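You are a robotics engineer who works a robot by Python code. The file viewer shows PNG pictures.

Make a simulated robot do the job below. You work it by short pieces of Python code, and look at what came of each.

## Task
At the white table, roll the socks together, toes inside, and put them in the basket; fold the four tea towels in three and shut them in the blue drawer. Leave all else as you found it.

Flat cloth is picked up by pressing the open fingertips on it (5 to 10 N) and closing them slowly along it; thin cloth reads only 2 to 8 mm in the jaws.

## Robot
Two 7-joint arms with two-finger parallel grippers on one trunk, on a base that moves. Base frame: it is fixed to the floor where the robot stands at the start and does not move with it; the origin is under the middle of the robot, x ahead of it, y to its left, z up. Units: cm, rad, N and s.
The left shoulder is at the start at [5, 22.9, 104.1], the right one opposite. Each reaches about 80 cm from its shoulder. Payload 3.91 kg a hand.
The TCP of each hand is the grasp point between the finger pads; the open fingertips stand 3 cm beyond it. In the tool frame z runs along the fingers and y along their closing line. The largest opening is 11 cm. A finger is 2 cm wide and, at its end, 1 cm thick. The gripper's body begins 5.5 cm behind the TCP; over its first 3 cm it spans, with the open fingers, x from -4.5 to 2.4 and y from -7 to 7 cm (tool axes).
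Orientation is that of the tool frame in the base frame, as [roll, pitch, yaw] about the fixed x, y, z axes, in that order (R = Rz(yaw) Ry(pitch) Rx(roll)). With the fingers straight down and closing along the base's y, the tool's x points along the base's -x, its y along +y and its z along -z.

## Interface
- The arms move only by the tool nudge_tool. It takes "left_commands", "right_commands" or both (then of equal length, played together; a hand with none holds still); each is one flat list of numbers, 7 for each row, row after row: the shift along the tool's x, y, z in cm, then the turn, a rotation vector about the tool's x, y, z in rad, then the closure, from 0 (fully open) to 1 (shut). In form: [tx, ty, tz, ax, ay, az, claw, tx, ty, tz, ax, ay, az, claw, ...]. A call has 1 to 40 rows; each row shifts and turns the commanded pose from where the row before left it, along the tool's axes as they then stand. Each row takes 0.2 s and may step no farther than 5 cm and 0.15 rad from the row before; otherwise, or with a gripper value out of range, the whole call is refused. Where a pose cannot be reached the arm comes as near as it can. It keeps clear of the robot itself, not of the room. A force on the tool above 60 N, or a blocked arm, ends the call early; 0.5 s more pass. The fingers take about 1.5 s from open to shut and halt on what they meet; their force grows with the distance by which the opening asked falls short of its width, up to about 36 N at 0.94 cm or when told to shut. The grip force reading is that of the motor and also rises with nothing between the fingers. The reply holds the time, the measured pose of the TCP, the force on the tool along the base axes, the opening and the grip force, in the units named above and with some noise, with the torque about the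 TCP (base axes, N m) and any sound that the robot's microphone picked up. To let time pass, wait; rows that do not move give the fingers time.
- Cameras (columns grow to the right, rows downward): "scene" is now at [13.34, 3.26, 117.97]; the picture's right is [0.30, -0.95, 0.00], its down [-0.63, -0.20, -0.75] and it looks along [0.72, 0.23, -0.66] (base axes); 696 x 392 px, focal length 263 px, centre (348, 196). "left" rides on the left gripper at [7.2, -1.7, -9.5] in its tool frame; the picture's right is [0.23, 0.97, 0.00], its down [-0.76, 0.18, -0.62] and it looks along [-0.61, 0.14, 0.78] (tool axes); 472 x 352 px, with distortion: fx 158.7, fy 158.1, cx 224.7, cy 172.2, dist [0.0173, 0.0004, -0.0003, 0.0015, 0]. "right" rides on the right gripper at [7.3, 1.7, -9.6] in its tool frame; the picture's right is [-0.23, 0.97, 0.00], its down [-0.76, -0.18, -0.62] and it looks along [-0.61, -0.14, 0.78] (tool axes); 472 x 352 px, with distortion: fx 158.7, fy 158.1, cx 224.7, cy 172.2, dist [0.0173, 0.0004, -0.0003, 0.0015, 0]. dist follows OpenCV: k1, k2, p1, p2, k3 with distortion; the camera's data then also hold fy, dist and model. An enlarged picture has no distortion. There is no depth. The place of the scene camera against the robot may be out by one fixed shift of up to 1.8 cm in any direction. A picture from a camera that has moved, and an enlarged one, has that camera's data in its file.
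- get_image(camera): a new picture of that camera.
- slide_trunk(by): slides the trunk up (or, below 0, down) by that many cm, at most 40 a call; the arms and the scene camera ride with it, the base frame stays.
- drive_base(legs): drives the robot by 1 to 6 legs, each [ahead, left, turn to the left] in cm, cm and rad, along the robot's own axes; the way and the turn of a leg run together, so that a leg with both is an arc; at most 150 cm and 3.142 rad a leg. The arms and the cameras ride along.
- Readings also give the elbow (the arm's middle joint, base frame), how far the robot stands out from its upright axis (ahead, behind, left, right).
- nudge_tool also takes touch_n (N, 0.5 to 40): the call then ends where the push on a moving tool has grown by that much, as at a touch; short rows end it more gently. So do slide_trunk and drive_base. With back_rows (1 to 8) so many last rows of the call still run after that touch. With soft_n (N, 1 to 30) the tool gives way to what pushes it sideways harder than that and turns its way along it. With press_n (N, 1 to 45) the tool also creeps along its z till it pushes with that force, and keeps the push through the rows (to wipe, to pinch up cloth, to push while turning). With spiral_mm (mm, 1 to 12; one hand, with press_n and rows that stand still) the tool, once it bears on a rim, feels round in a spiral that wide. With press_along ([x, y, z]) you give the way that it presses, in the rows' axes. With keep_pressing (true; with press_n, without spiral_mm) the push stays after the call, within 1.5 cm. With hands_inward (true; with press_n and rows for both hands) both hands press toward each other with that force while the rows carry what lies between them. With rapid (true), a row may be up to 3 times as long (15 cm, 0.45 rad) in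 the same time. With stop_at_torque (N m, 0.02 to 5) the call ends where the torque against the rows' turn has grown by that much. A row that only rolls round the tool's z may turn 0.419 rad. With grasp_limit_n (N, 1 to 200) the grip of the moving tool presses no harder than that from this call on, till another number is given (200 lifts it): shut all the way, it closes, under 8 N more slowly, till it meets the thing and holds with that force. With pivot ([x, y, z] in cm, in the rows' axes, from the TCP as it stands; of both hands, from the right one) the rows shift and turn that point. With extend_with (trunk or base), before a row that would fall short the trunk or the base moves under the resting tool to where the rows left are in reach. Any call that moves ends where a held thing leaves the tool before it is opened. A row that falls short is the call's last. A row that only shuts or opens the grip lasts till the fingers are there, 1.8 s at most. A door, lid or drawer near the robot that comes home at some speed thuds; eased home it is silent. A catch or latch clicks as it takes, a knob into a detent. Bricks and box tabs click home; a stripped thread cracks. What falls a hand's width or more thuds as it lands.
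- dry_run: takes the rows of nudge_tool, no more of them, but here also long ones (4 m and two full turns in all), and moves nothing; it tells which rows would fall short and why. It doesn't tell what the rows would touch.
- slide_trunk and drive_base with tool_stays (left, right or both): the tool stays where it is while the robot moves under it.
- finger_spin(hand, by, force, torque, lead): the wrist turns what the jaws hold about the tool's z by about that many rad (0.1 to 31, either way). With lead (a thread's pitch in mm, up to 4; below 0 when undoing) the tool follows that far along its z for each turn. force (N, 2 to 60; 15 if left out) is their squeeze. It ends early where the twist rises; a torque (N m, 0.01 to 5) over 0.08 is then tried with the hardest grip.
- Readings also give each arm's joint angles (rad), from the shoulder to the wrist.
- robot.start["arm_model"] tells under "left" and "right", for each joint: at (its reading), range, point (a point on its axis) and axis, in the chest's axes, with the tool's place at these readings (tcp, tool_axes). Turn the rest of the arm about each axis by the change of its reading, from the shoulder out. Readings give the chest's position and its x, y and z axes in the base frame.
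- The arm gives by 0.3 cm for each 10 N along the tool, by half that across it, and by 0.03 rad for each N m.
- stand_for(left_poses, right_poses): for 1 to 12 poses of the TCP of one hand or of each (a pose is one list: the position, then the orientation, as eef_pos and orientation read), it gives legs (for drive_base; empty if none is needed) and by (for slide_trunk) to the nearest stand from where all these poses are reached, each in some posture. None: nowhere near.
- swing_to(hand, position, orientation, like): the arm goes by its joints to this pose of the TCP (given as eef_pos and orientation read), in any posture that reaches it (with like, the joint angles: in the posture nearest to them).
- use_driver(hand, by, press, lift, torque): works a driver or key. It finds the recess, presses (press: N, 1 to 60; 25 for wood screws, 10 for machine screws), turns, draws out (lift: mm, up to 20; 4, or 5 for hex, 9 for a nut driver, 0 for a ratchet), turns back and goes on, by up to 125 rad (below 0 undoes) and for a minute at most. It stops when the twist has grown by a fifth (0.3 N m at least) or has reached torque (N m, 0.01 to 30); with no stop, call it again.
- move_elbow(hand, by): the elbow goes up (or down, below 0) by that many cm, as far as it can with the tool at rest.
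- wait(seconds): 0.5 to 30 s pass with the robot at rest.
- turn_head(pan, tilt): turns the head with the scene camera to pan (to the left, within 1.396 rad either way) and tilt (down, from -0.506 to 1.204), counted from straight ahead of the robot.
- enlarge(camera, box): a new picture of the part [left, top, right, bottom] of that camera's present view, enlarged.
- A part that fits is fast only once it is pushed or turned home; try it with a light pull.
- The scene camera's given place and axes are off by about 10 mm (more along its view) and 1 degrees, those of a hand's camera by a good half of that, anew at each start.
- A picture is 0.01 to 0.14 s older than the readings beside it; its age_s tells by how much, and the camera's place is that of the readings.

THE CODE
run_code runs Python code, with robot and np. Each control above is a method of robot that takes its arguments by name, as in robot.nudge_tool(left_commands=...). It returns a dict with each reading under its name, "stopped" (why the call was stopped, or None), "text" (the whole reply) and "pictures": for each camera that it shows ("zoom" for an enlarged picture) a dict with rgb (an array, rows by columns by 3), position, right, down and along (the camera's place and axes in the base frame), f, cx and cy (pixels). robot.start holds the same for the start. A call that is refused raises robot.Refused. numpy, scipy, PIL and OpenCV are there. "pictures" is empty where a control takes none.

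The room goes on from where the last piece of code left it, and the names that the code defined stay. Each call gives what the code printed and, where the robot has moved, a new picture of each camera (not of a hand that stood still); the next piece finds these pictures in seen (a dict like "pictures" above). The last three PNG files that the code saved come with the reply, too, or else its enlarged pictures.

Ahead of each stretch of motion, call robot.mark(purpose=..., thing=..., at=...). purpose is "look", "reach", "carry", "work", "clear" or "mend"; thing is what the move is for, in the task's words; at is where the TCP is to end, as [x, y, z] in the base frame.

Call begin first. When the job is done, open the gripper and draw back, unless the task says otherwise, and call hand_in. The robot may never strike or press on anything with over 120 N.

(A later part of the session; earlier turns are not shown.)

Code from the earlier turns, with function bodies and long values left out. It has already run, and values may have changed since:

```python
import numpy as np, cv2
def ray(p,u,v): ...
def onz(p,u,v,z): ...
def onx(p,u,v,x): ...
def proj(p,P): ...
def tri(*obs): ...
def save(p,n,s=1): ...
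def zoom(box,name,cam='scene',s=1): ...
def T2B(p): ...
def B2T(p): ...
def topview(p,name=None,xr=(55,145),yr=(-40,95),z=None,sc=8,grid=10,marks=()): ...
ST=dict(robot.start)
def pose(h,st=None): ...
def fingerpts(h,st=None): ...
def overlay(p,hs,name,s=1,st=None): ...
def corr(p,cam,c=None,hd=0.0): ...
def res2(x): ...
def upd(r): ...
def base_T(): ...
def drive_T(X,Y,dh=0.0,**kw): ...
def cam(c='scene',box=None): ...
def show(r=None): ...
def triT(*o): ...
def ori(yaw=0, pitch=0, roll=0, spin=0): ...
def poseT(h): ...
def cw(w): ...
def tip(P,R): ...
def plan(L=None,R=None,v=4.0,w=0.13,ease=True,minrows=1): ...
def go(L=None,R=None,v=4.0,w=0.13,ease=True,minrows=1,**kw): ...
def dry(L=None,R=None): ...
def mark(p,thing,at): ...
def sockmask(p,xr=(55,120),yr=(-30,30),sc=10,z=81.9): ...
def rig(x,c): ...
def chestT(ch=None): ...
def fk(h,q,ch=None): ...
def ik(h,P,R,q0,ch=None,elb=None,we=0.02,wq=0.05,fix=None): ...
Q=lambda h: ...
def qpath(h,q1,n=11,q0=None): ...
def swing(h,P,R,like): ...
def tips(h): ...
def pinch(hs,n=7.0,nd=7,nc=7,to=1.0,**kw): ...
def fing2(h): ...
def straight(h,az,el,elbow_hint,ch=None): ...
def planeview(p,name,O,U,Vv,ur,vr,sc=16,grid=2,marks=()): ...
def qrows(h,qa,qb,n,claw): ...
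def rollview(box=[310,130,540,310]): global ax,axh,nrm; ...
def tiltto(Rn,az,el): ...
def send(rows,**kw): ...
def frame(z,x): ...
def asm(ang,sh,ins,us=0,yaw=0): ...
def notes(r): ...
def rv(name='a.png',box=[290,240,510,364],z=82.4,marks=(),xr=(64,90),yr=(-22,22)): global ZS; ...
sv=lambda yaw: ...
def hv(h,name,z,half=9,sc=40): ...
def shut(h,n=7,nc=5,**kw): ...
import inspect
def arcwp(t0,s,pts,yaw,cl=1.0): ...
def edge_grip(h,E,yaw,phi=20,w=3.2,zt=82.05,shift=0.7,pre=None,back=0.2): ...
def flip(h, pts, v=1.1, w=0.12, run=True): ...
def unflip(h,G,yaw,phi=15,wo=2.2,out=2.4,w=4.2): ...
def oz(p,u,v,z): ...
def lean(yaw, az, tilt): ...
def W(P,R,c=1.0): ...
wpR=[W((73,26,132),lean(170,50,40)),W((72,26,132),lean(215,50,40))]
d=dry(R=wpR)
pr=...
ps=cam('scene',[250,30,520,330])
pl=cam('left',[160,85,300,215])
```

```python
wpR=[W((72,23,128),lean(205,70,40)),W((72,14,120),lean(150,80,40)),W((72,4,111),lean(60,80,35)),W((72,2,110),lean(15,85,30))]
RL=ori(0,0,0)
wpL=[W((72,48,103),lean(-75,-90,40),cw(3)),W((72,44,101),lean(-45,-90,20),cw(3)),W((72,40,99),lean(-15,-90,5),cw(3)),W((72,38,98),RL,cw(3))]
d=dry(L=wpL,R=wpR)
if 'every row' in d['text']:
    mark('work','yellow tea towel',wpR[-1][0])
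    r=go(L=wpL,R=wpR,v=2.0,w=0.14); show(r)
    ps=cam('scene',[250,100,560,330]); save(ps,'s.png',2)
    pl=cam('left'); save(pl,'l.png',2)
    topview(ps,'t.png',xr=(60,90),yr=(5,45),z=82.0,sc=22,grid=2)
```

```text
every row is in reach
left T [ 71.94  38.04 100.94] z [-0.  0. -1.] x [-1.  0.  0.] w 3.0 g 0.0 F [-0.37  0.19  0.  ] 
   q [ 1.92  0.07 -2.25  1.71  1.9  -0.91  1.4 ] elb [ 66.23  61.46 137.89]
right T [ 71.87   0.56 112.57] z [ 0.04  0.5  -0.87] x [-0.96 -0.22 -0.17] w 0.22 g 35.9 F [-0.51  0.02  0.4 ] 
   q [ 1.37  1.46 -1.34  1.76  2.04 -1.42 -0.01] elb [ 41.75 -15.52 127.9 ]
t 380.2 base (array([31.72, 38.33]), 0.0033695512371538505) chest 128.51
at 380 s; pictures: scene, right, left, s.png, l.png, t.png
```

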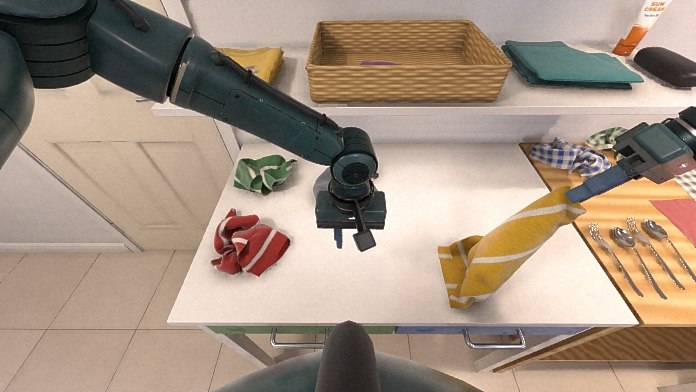

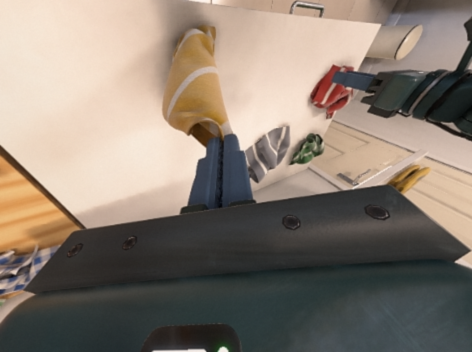

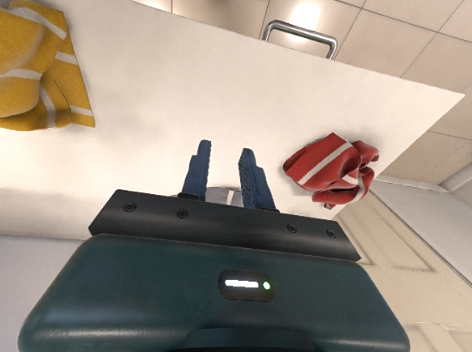

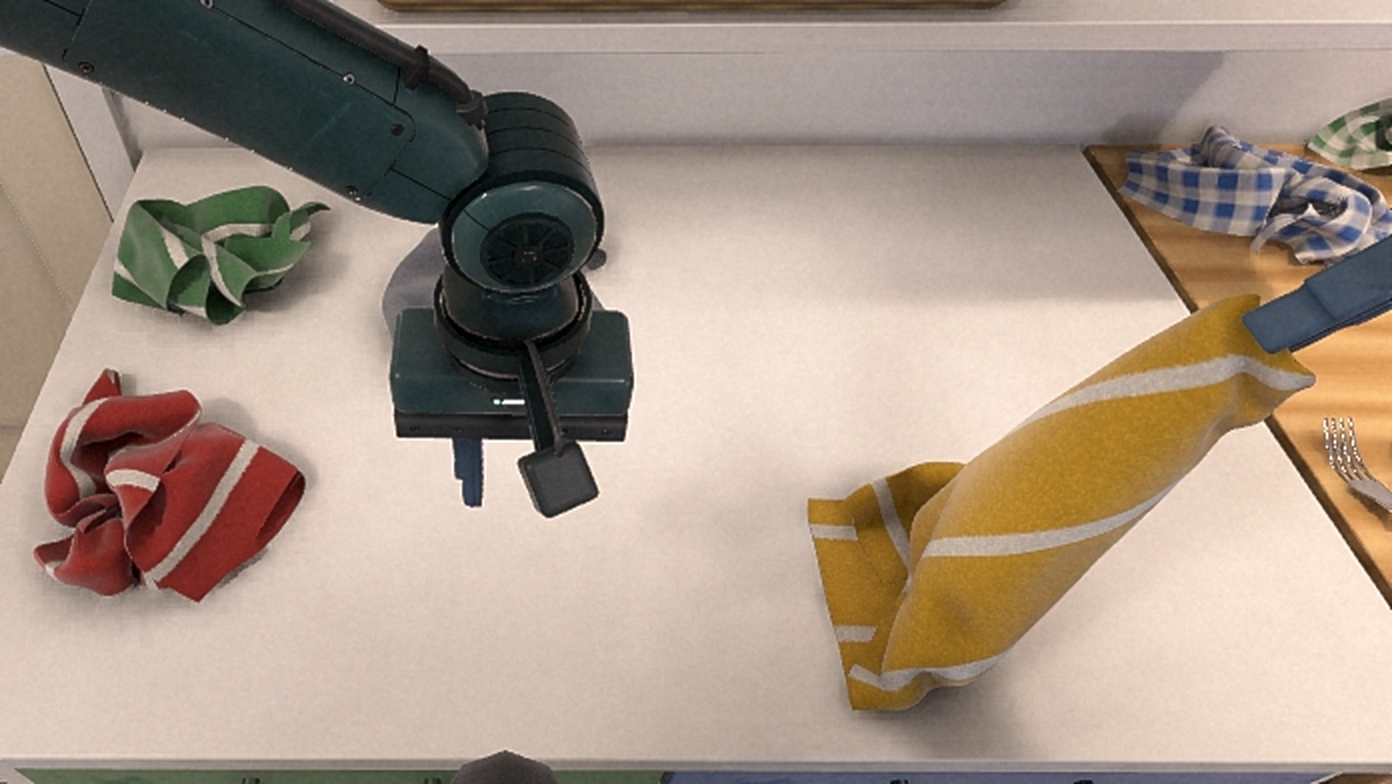

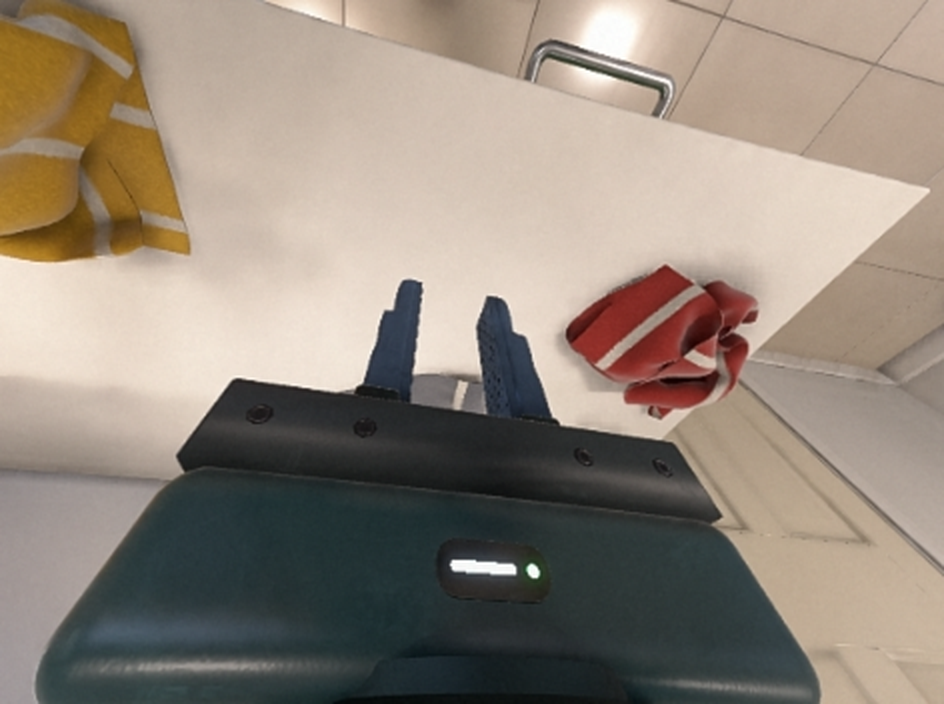

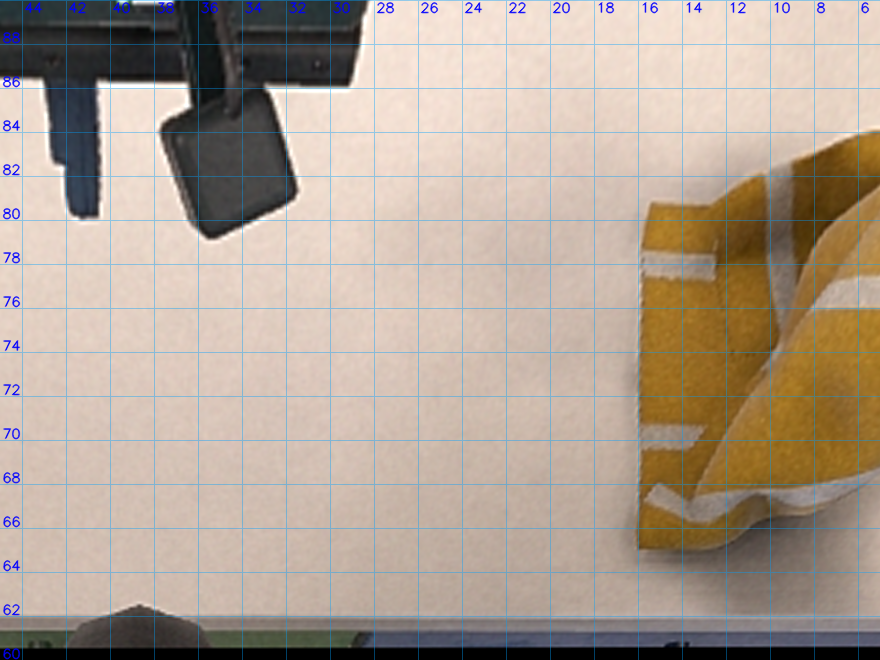

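```python
mark('reach','yellow tea towel',[79,15,92])
r=drive_T(32.0,22.0,tool_stays='right'); print(r['stopped'],base_T())
r=robot.slide_trunk(by=-7.0,tool_stays='right'); upd(r); print(r['stopped'])
RL=ori(-70,0,0)
wpL=[W((76,19,91),ori(-45,0,0),cw(3)),W((78.6,15,88),RL,cw(3))]
d=dry(L=wpL+[W((79,14.5,82),RL,cw(3))])
if 'every row' in d['text']:
    r=go(L=wpL,v=2.0,w=0.14); show(r)
    hv('left','h.png',82.0)
    pl=cam('left'); save(pl,'l.png',2)
```

```text
None (array([31.91, 21.67]), -0.0036304487628461557)
None
every row is in reach
left T [78.58 14.92 91.  ] z [ 0. -0. -1.] x [-0.34  0.94 -0.  ] w 3.0 g 0.1 F [-0.34 -0.13 -0.3 ] 
   q [ 1.65 -0.09 -2.09  1.22  1.85 -1.11  0.  ] elb [ 67.55  39.87 122.81]
right T [ 72.01   0.64 112.6 ] z [ 0.04  0.5  -0.86] x [-0.96 -0.22 -0.18] w 0.22 g 36.2 F [-0.44  0.31  0.6 ] 
   q [ 1.58  1.18 -1.32  2.01  2.   -1.37  0.58] elb [ 50.25 -29.31 121.89]
t 388.5 base (array([31.91, 21.67]), -0.0036304487628461557) chest 121.26
at 388 s; pictures: scene, left, h.png, l.png
```

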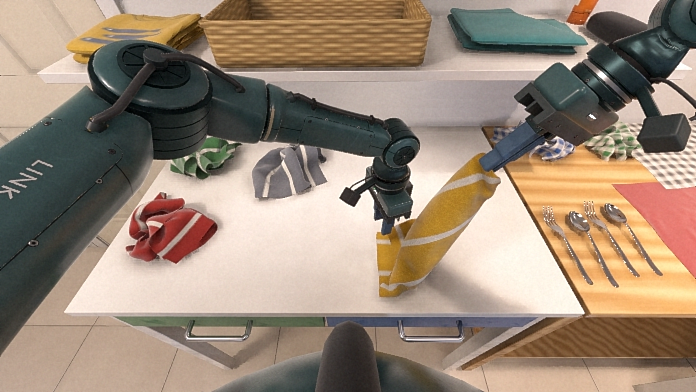

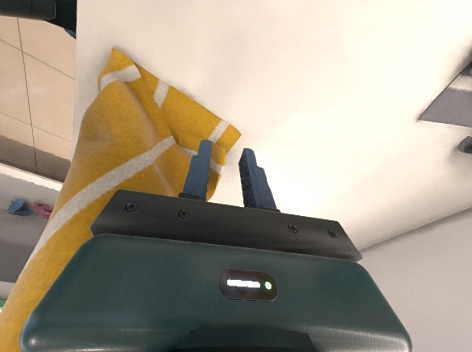

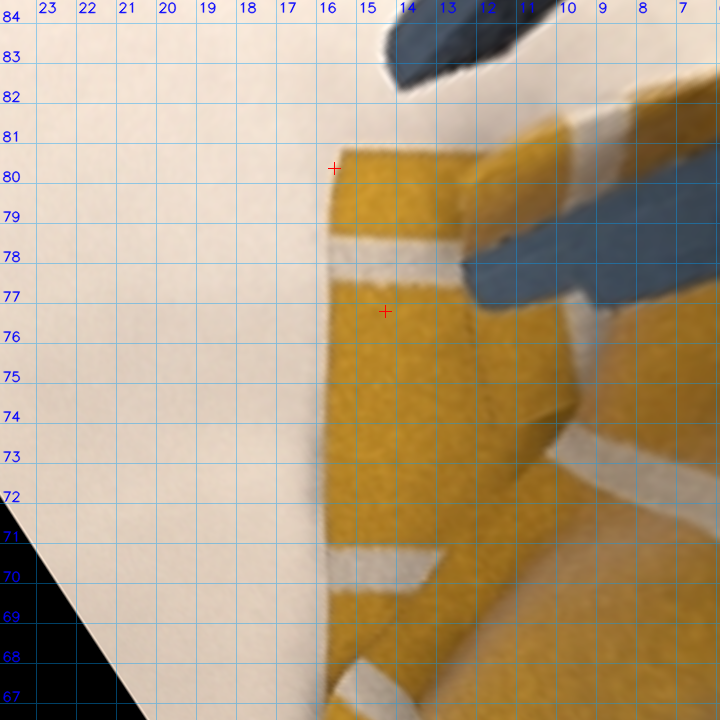

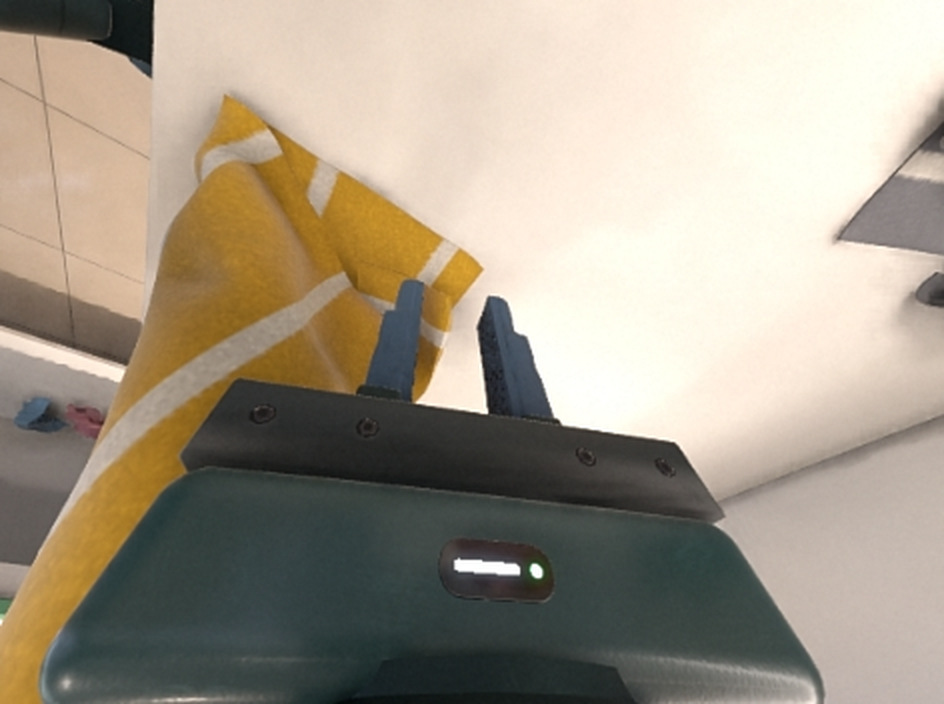

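```python
RL=ori(-68,0,0); G=np.array([79.15,14.3,82.6])
mark('reach','yellow tea towel',tip(G,RL))
r=go(L=[W(G+[0,0,2],RL,cw(3)),W(G,RL,cw(3))],v=1.5)
mark('work','yellow tea towel',tip(G,RL))
r=pinch(['left'],n=7,nd=4,nc=6)
pl=cam('left',[130,60,330,230]); save(pl,'l.png',2)
```

```text
down left [79.14 14.32 82.16] [-1.21  1.41  9.4 ]
shut left [79.14 14.28 82.16] [-0.45 -0.61  6.8 ] 0.22 35.9
at 399 s; pictures: scene, left, l.png
```

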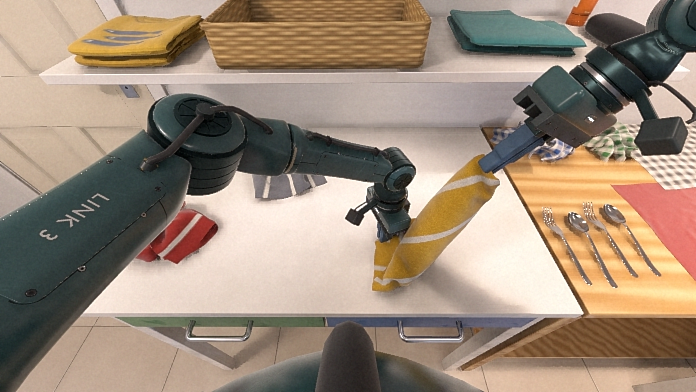

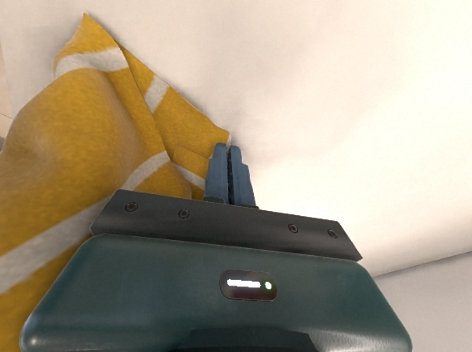

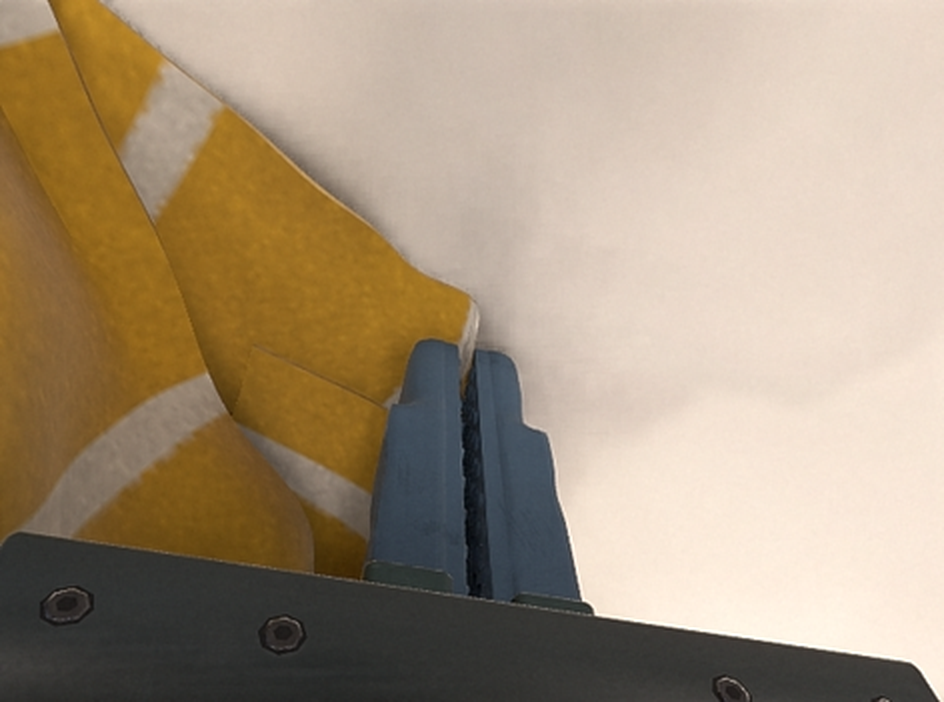

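```python
wpL=[W((79,17,88),ori(-60,0,0)),W((77,28,101),lean(-35,-90,15)),W((74,38,111),lean(-10,-90,28))]
wpR=[W((72,1,110),lean(15,85,30)),W((73,-1,111),lean(10,88,30)),W((74,-1,111),lean(5,90,28))]
d=dry(L=wpL,R=wpR)
if 'every row' in d['text']:
    mark('work','yellow tea towel',wpL[-1][0])
    r=go(L=wpL,R=wpR,v=2.0,w=0.12); show(r)
    ps=cam('scene',[170,90,560,330]); save(ps,'s.png',2)
    pl=cam('left'); save(pl,'l.png',2)
    pr=cam('right'); save(pr,'r.png',2)
```

```text
every row is in reach
left T [ 74.02  39.03 113.48] z [-0.01 -0.47 -0.88] x [-0.98  0.16 -0.08] w 0.24 g 36.2 F [-0.84 -9.76 -1.7 ] 
   q [ 2.13  0.99 -1.98  1.91  2.22 -1.19  0.61] elb [ 53.12  69.43 130.51]
right T [ 73.94  -2.08 113.68] z [ 0.    0.48 -0.88] x [-1.   -0.08 -0.05] w 0.22 g 35.8 F [-0.05  9.46  1.1 ] 
   q [ 1.61  1.16 -1.32  1.87  2.04 -1.49  0.67] elb [ 50.98 -28.86 122.31]
t 403.6 base (array([31.91, 21.67]), -0.0036304487628461557) chest 121.25
at 404 s; pictures: scene, right, left, s.png, l.png, r.png
```

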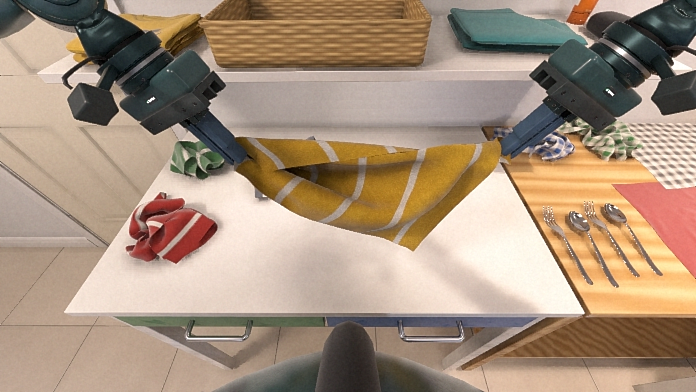

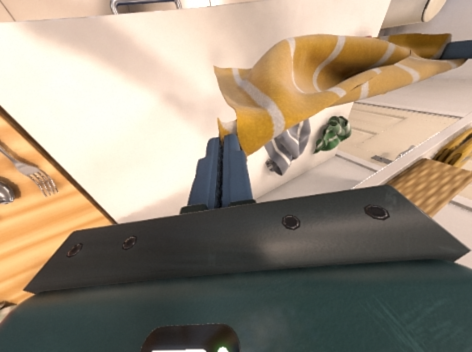

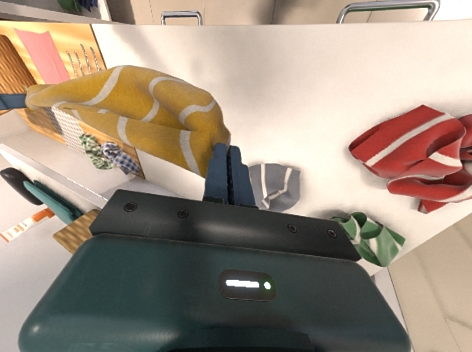

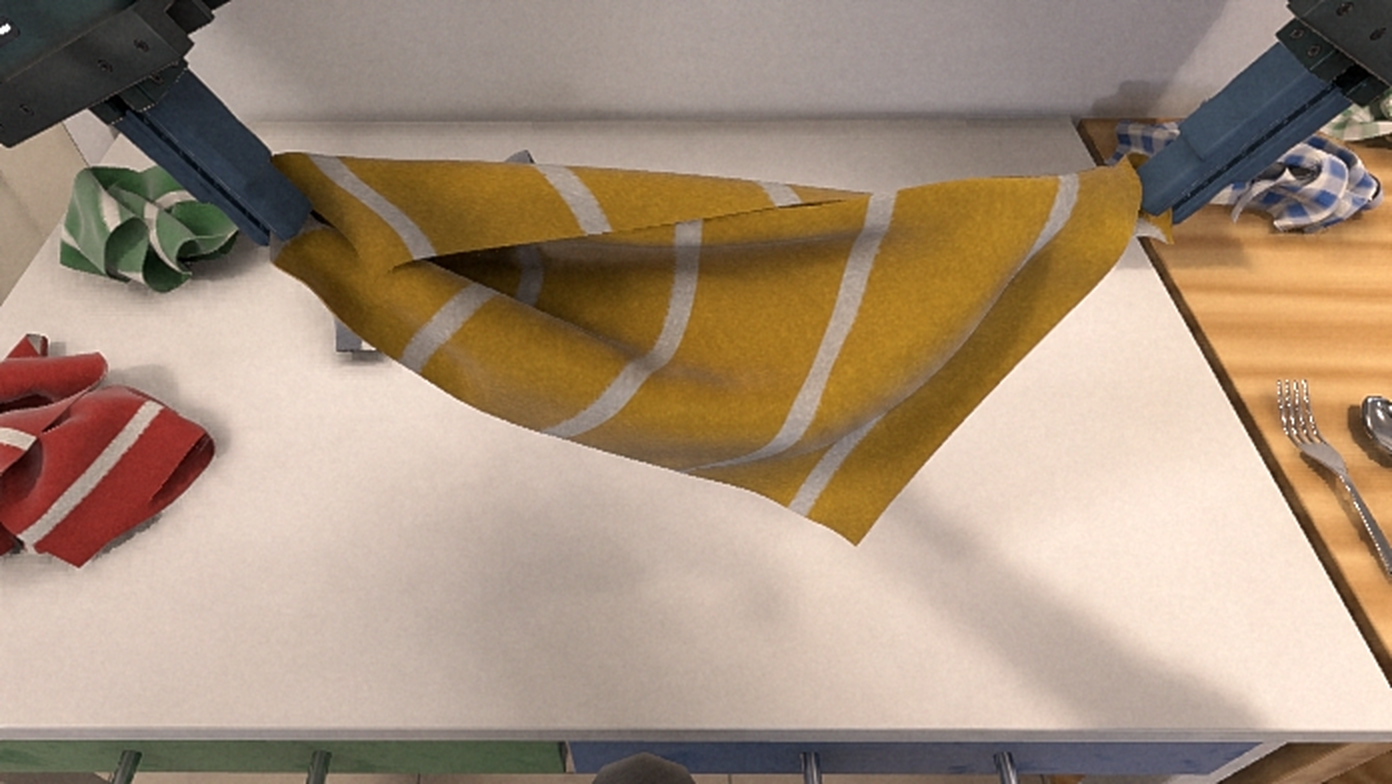

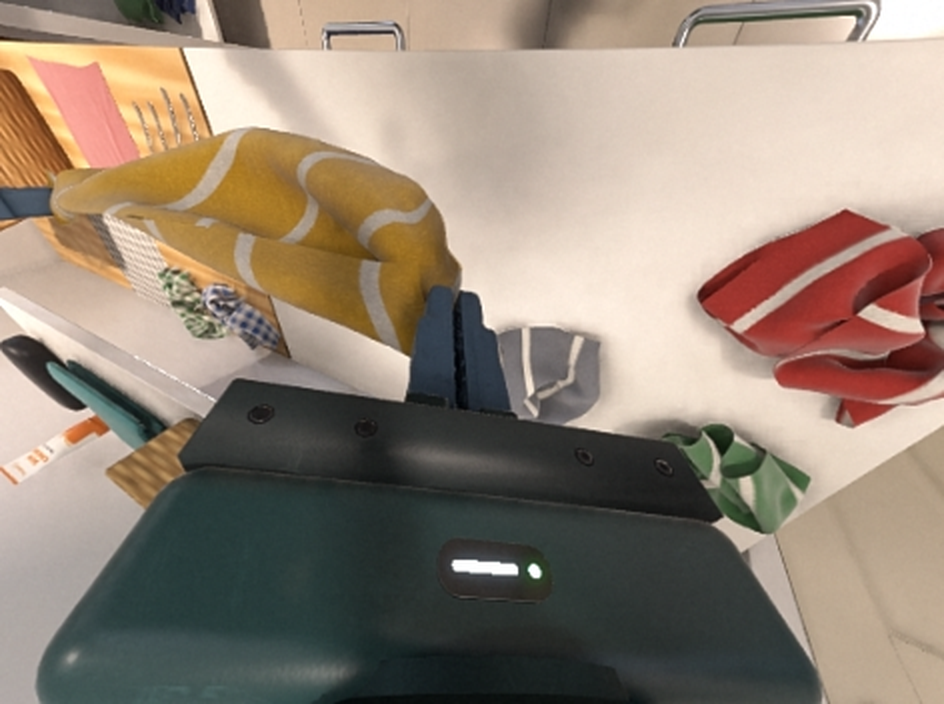

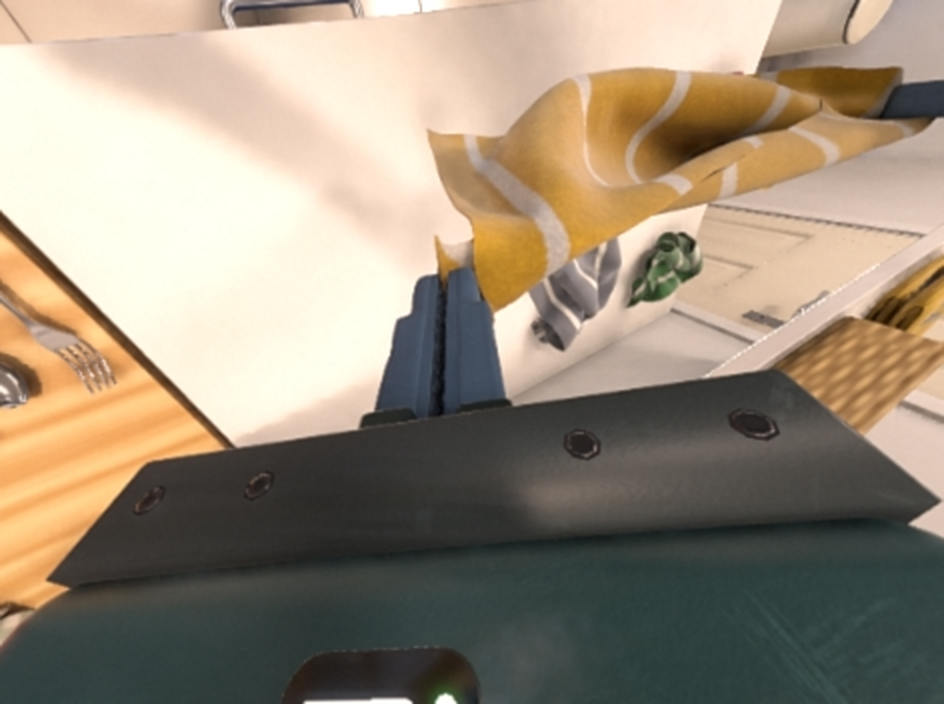

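```python
Cc,res=triT((ps,857/2,545/2),(pr,428/2,129/2)); print(Cc,res, np.linalg.norm(Cc-tips('right')), np.linalg.norm(Cc-tips('left')), tips('right'),tips('left'))
Bc,res=triT((ps,393/2,268/2),(pr,820/2,100/2)); print(Bc,res)
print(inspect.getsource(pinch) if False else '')
```

```text
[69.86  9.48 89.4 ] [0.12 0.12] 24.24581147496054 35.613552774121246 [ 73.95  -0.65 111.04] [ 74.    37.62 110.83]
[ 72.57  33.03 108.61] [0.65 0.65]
at 404 s; pictures: none, as the robot has not moved
```

```python
wpL=[W((75,36.5,105),lean(-10,-90,28)),W((81,36,96),lean(-10,-75,28)),W((86,35.5,87),lean(-10,-60,28))]
wpR=[W((75,0,105),lean(15,88,28)),W((81,0,97),lean(25,70,28)),W((86,0,89),lean(35,55,28))]
d=dry(L=wpL,R=wpR)
if 'every row' in d['text']:
    mark('work','yellow tea towel',wpL[-1][0])
    r=go(L=wpL,R=wpR,v=2.0,w=0.12); show(r)
    ps=cam('scene',[230,130,530,330]); save(ps,'s.png',2)
    topview(ps,'t.png',xr=(60,95),yr=(-6,42),z=82.0,sc=20,grid=2)
```

```text
every row is in reach
left T [85.44 37.1  89.63] z [ 0.24 -0.4  -0.88] x [-0.95  0.11 -0.3 ] w 0.24 g 36.1 F [-0.43 -2.26 -1.6 ] 
   q [ 1.62  0.68 -2.14  1.54  1.81 -0.57  0.54] elb [ 62.08  62.63 121.61]
right T [85.17 -1.62 91.49] z [ 0.27  0.38 -0.89] x [-0.76 -0.48 -0.44] w 0.22 g 35.6 F [-0.25  2.01  0.8 ] 
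   q [ 1.24  0.94 -1.52  1.58  1.55 -0.9  -0.03] elb [ 55.65 -25.11 114.88]
t 408.3 base (array([31.91, 21.67]), -0.0036304487628461557) chest 121.29
at 408 s; pictures: scene, right, left, s.png, t.png
```

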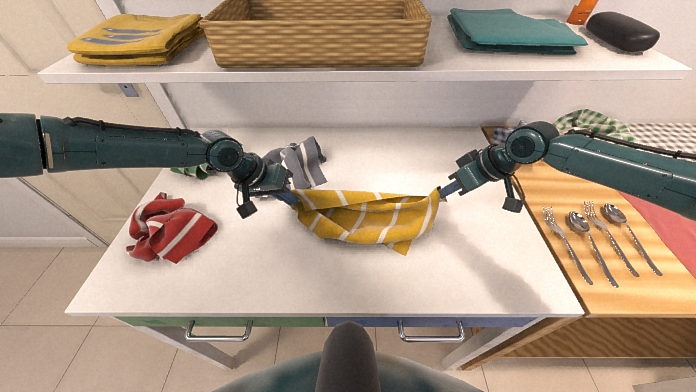

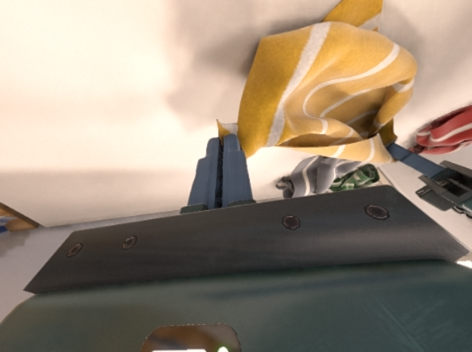

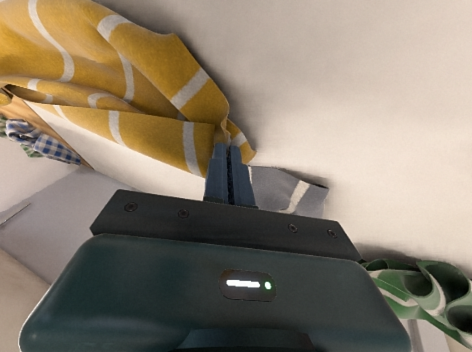

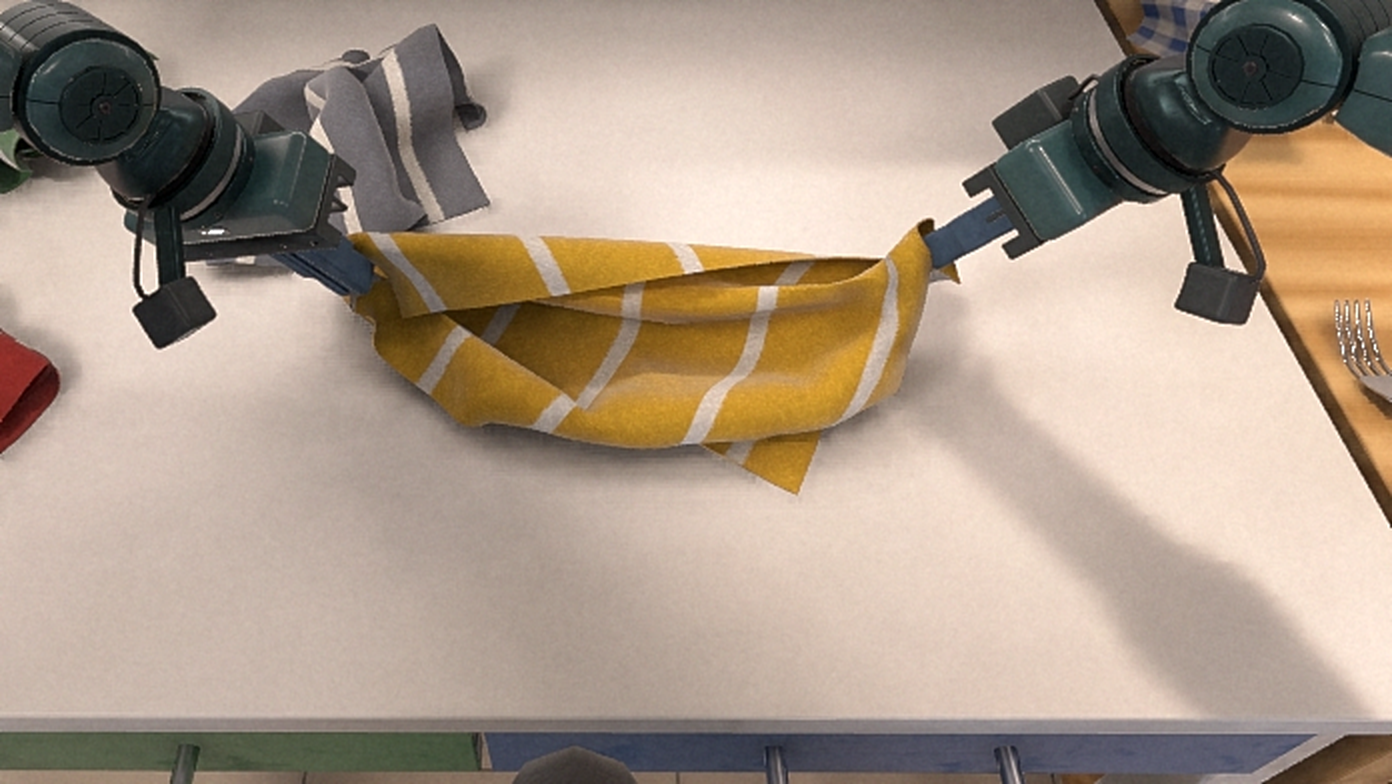

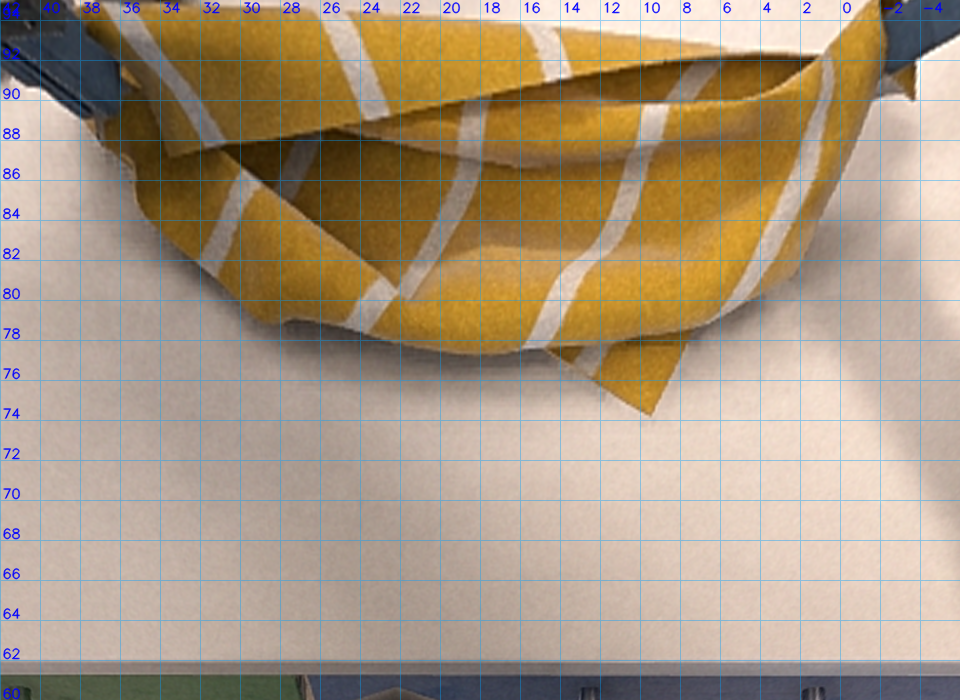

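```python
wpL=[W((89,34.5,86.5),lean(-10,-55,28))]
wpR=[W((91,0,89),lean(38,45,32))]
d=dry(L=wpL,R=wpR)
mark('work','yellow tea towel',wpL[-1][0])
r=go(L=wpL,R=wpR,v=1.5,w=0.12)
mark('clear','yellow tea towel',[82,32,97])
Pc,Rc=poseT('left')
r=go(L=[(Pc,Rc,cw(2.5))],minrows=3,ease=False)
RL=ori(70,0,0)
print(ST['left_joint angles'])
for yaw in (-100,80):
    print(yaw); dry(L=[(Pc-Rc[:,2]*5,Rc,cw(3)),W((80,25,94),ori(-10+(yaw+10)/2,0,0),cw(3)),W((75,11,88),ori(yaw,0,0),cw(3)),W((75.5,10,82),ori(yaw,0,0),cw(3))])
ps=cam('scene',[230,130,530,330]); topview(ps,'t.png',xr=(60,95),yr=(-6,42),z=82.0,sc=20,grid=2)
```

```text
every row is in reach
[1.604, 0.586, -2.138, 1.429, 1.829, -0.552, 0.522]
-100
every row is in reach
80
every row is in reach
at 411 s; pictures: scene, right, left, t.png
```

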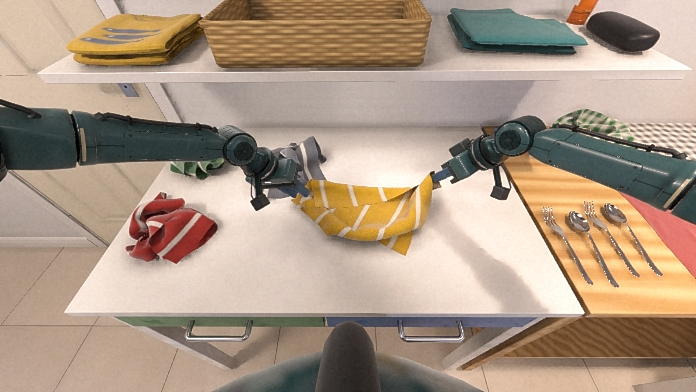

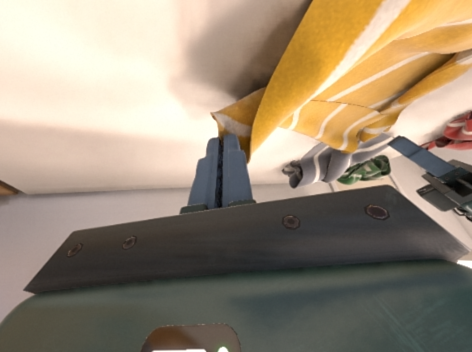

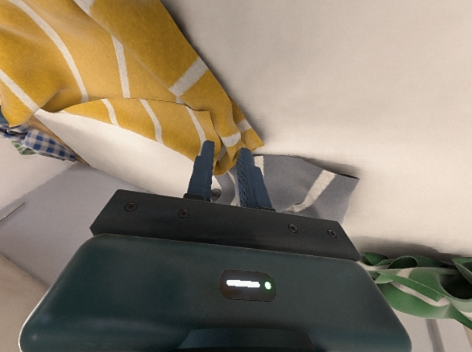

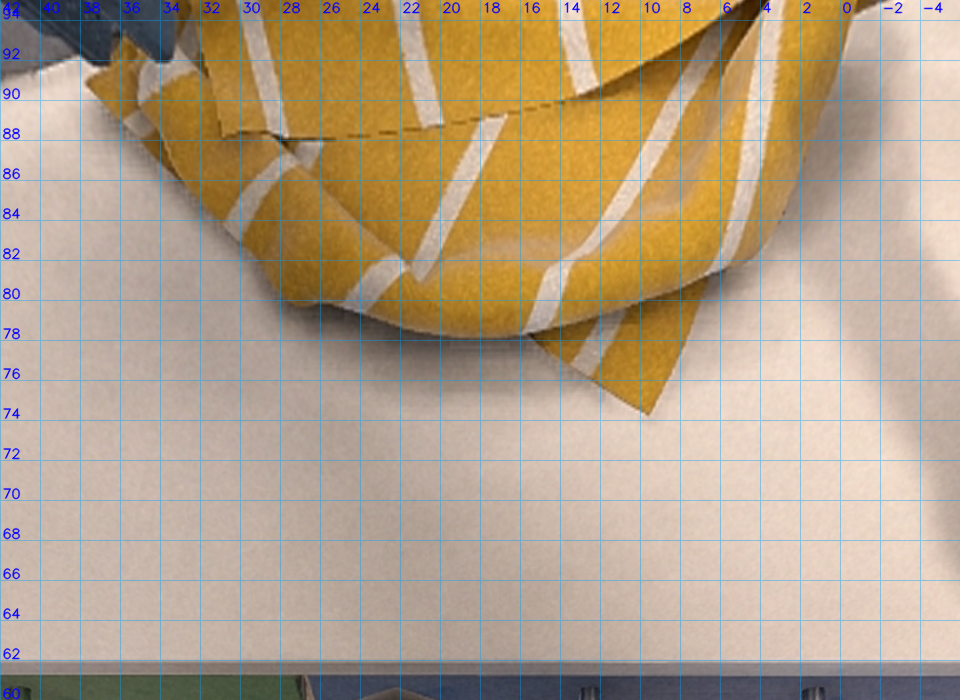

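```python
RL=ori(-72,0,0)
mark('reach','yellow tea towel',tip(np.array([75.8,10.1,82.6]),RL))
r=go(L=[(Pc-Rc[:,2]*5,Rc,cw(3)),W((80,24,95),ori(-45,0,0),cw(3)),W((75.5,12,90),RL,cw(3)),W((75.6,10.2,86.5),RL,cw(3))],v=2.8,w=0.14)
hv('left','h.png',82.0); print(tips('left'))
```

```text
[75.71 10.14 86.49]
at 414 s; pictures: scene, left, h.png
```

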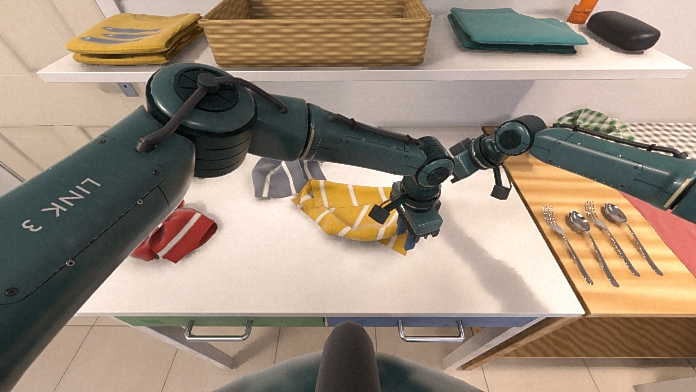

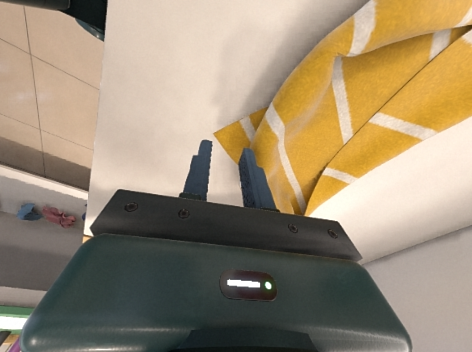

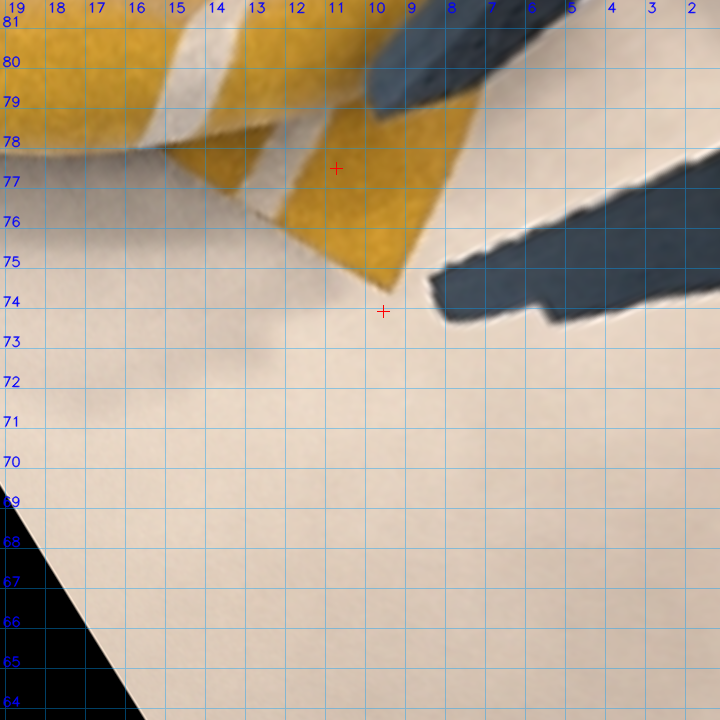

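```python
G=np.array([76.0,9.9,82.4])
r=go(L=[W(G,RL,cw(3))],v=1.2)
mark('work','yellow tea towel',tip(G,RL))
r=pinch(['left'],n=7,nd=2,nc=6)
pl=cam('left',[130,60,330,230]); save(pl,'l.png',2)
```

```text
down left [76.02  9.86 82.12] [-1.59  1.09  7.  ]
shut left [76.11  9.86 82.12] [0.06 0.7  7.4 ] 0.0 26.7
at 424 s; pictures: scene, left, l.png
```

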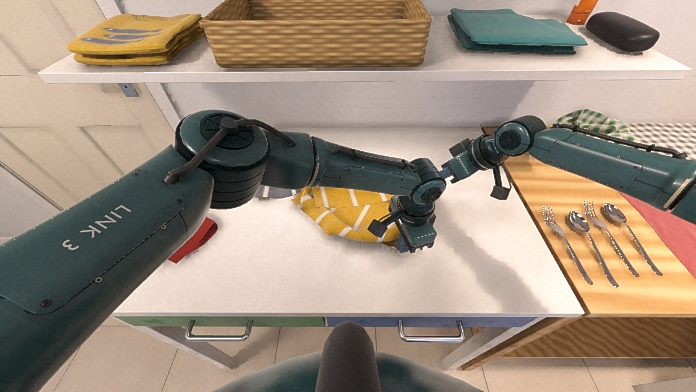

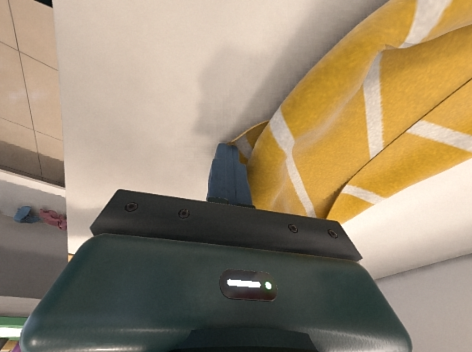

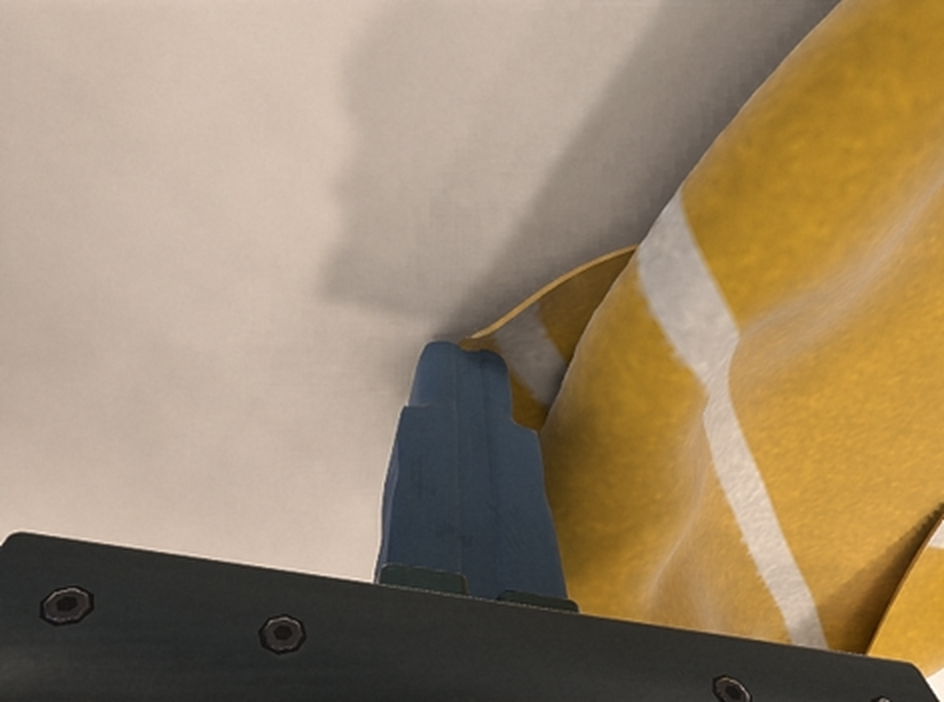

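```python
mark('mend','yellow tea towel',tip(G+[0,0,3],RL))
r=go(L=[W(G+[0,0,1.5],RL,1.0),W(G+[0,0,3.5],RL,cw(3.5))],v=1.0,minrows=5)
hv('left','h.png',82.0); print(tips('left'),ST['left_width'])
pl=cam('left',[130,60,330,230]); save(pl,'l.png',2)
```

```text
[75.93  9.96 85.57] 3.46
at 426 s; pictures: scene, left, h.png, l.png
```

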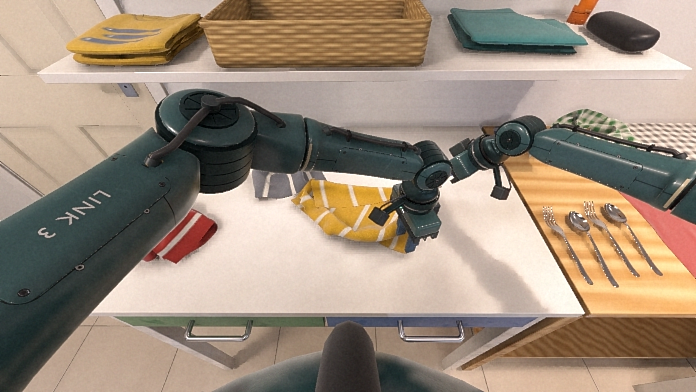

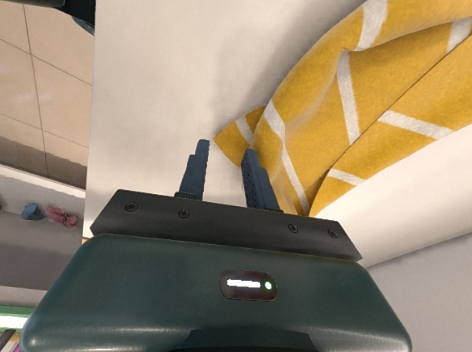

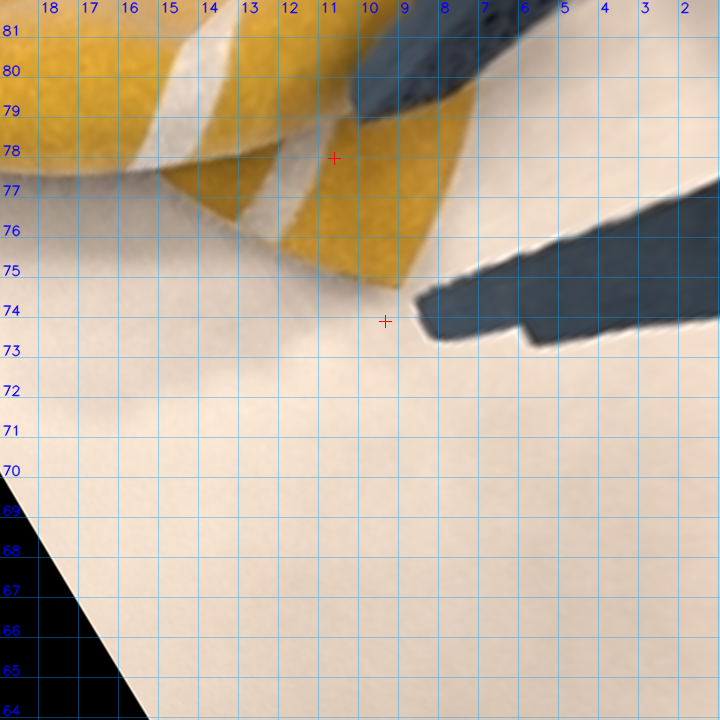

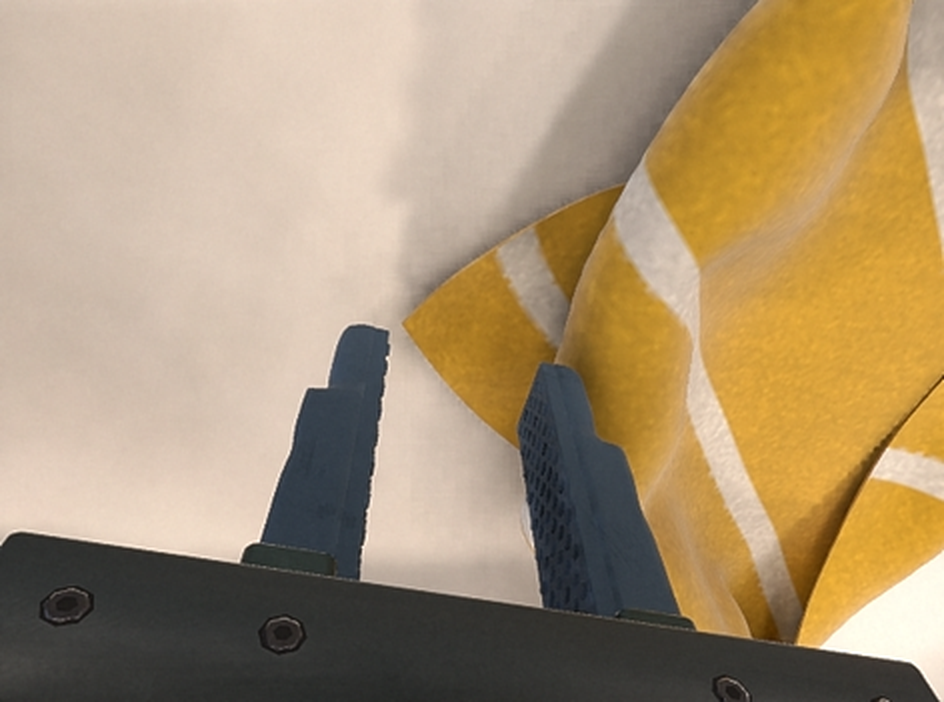

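```python
RL=ori(-80,0,0)
G=np.array([77.15,9.5,82.4])
mark('mend','yellow tea towel',tip(G,RL))
r=go(R=[W((94,-1.5,88.5),lean(40,40,38))],L=[W(G+[-0.5,0,2.6],RL,cw(2.7))],v=1.0)
hv('left','h.png',82.0); print(tips('left'),ST['left_width'])
```

```text
[76.64  9.49 84.96] 2.76
at 427 s; pictures: scene, right, left, h.png
```

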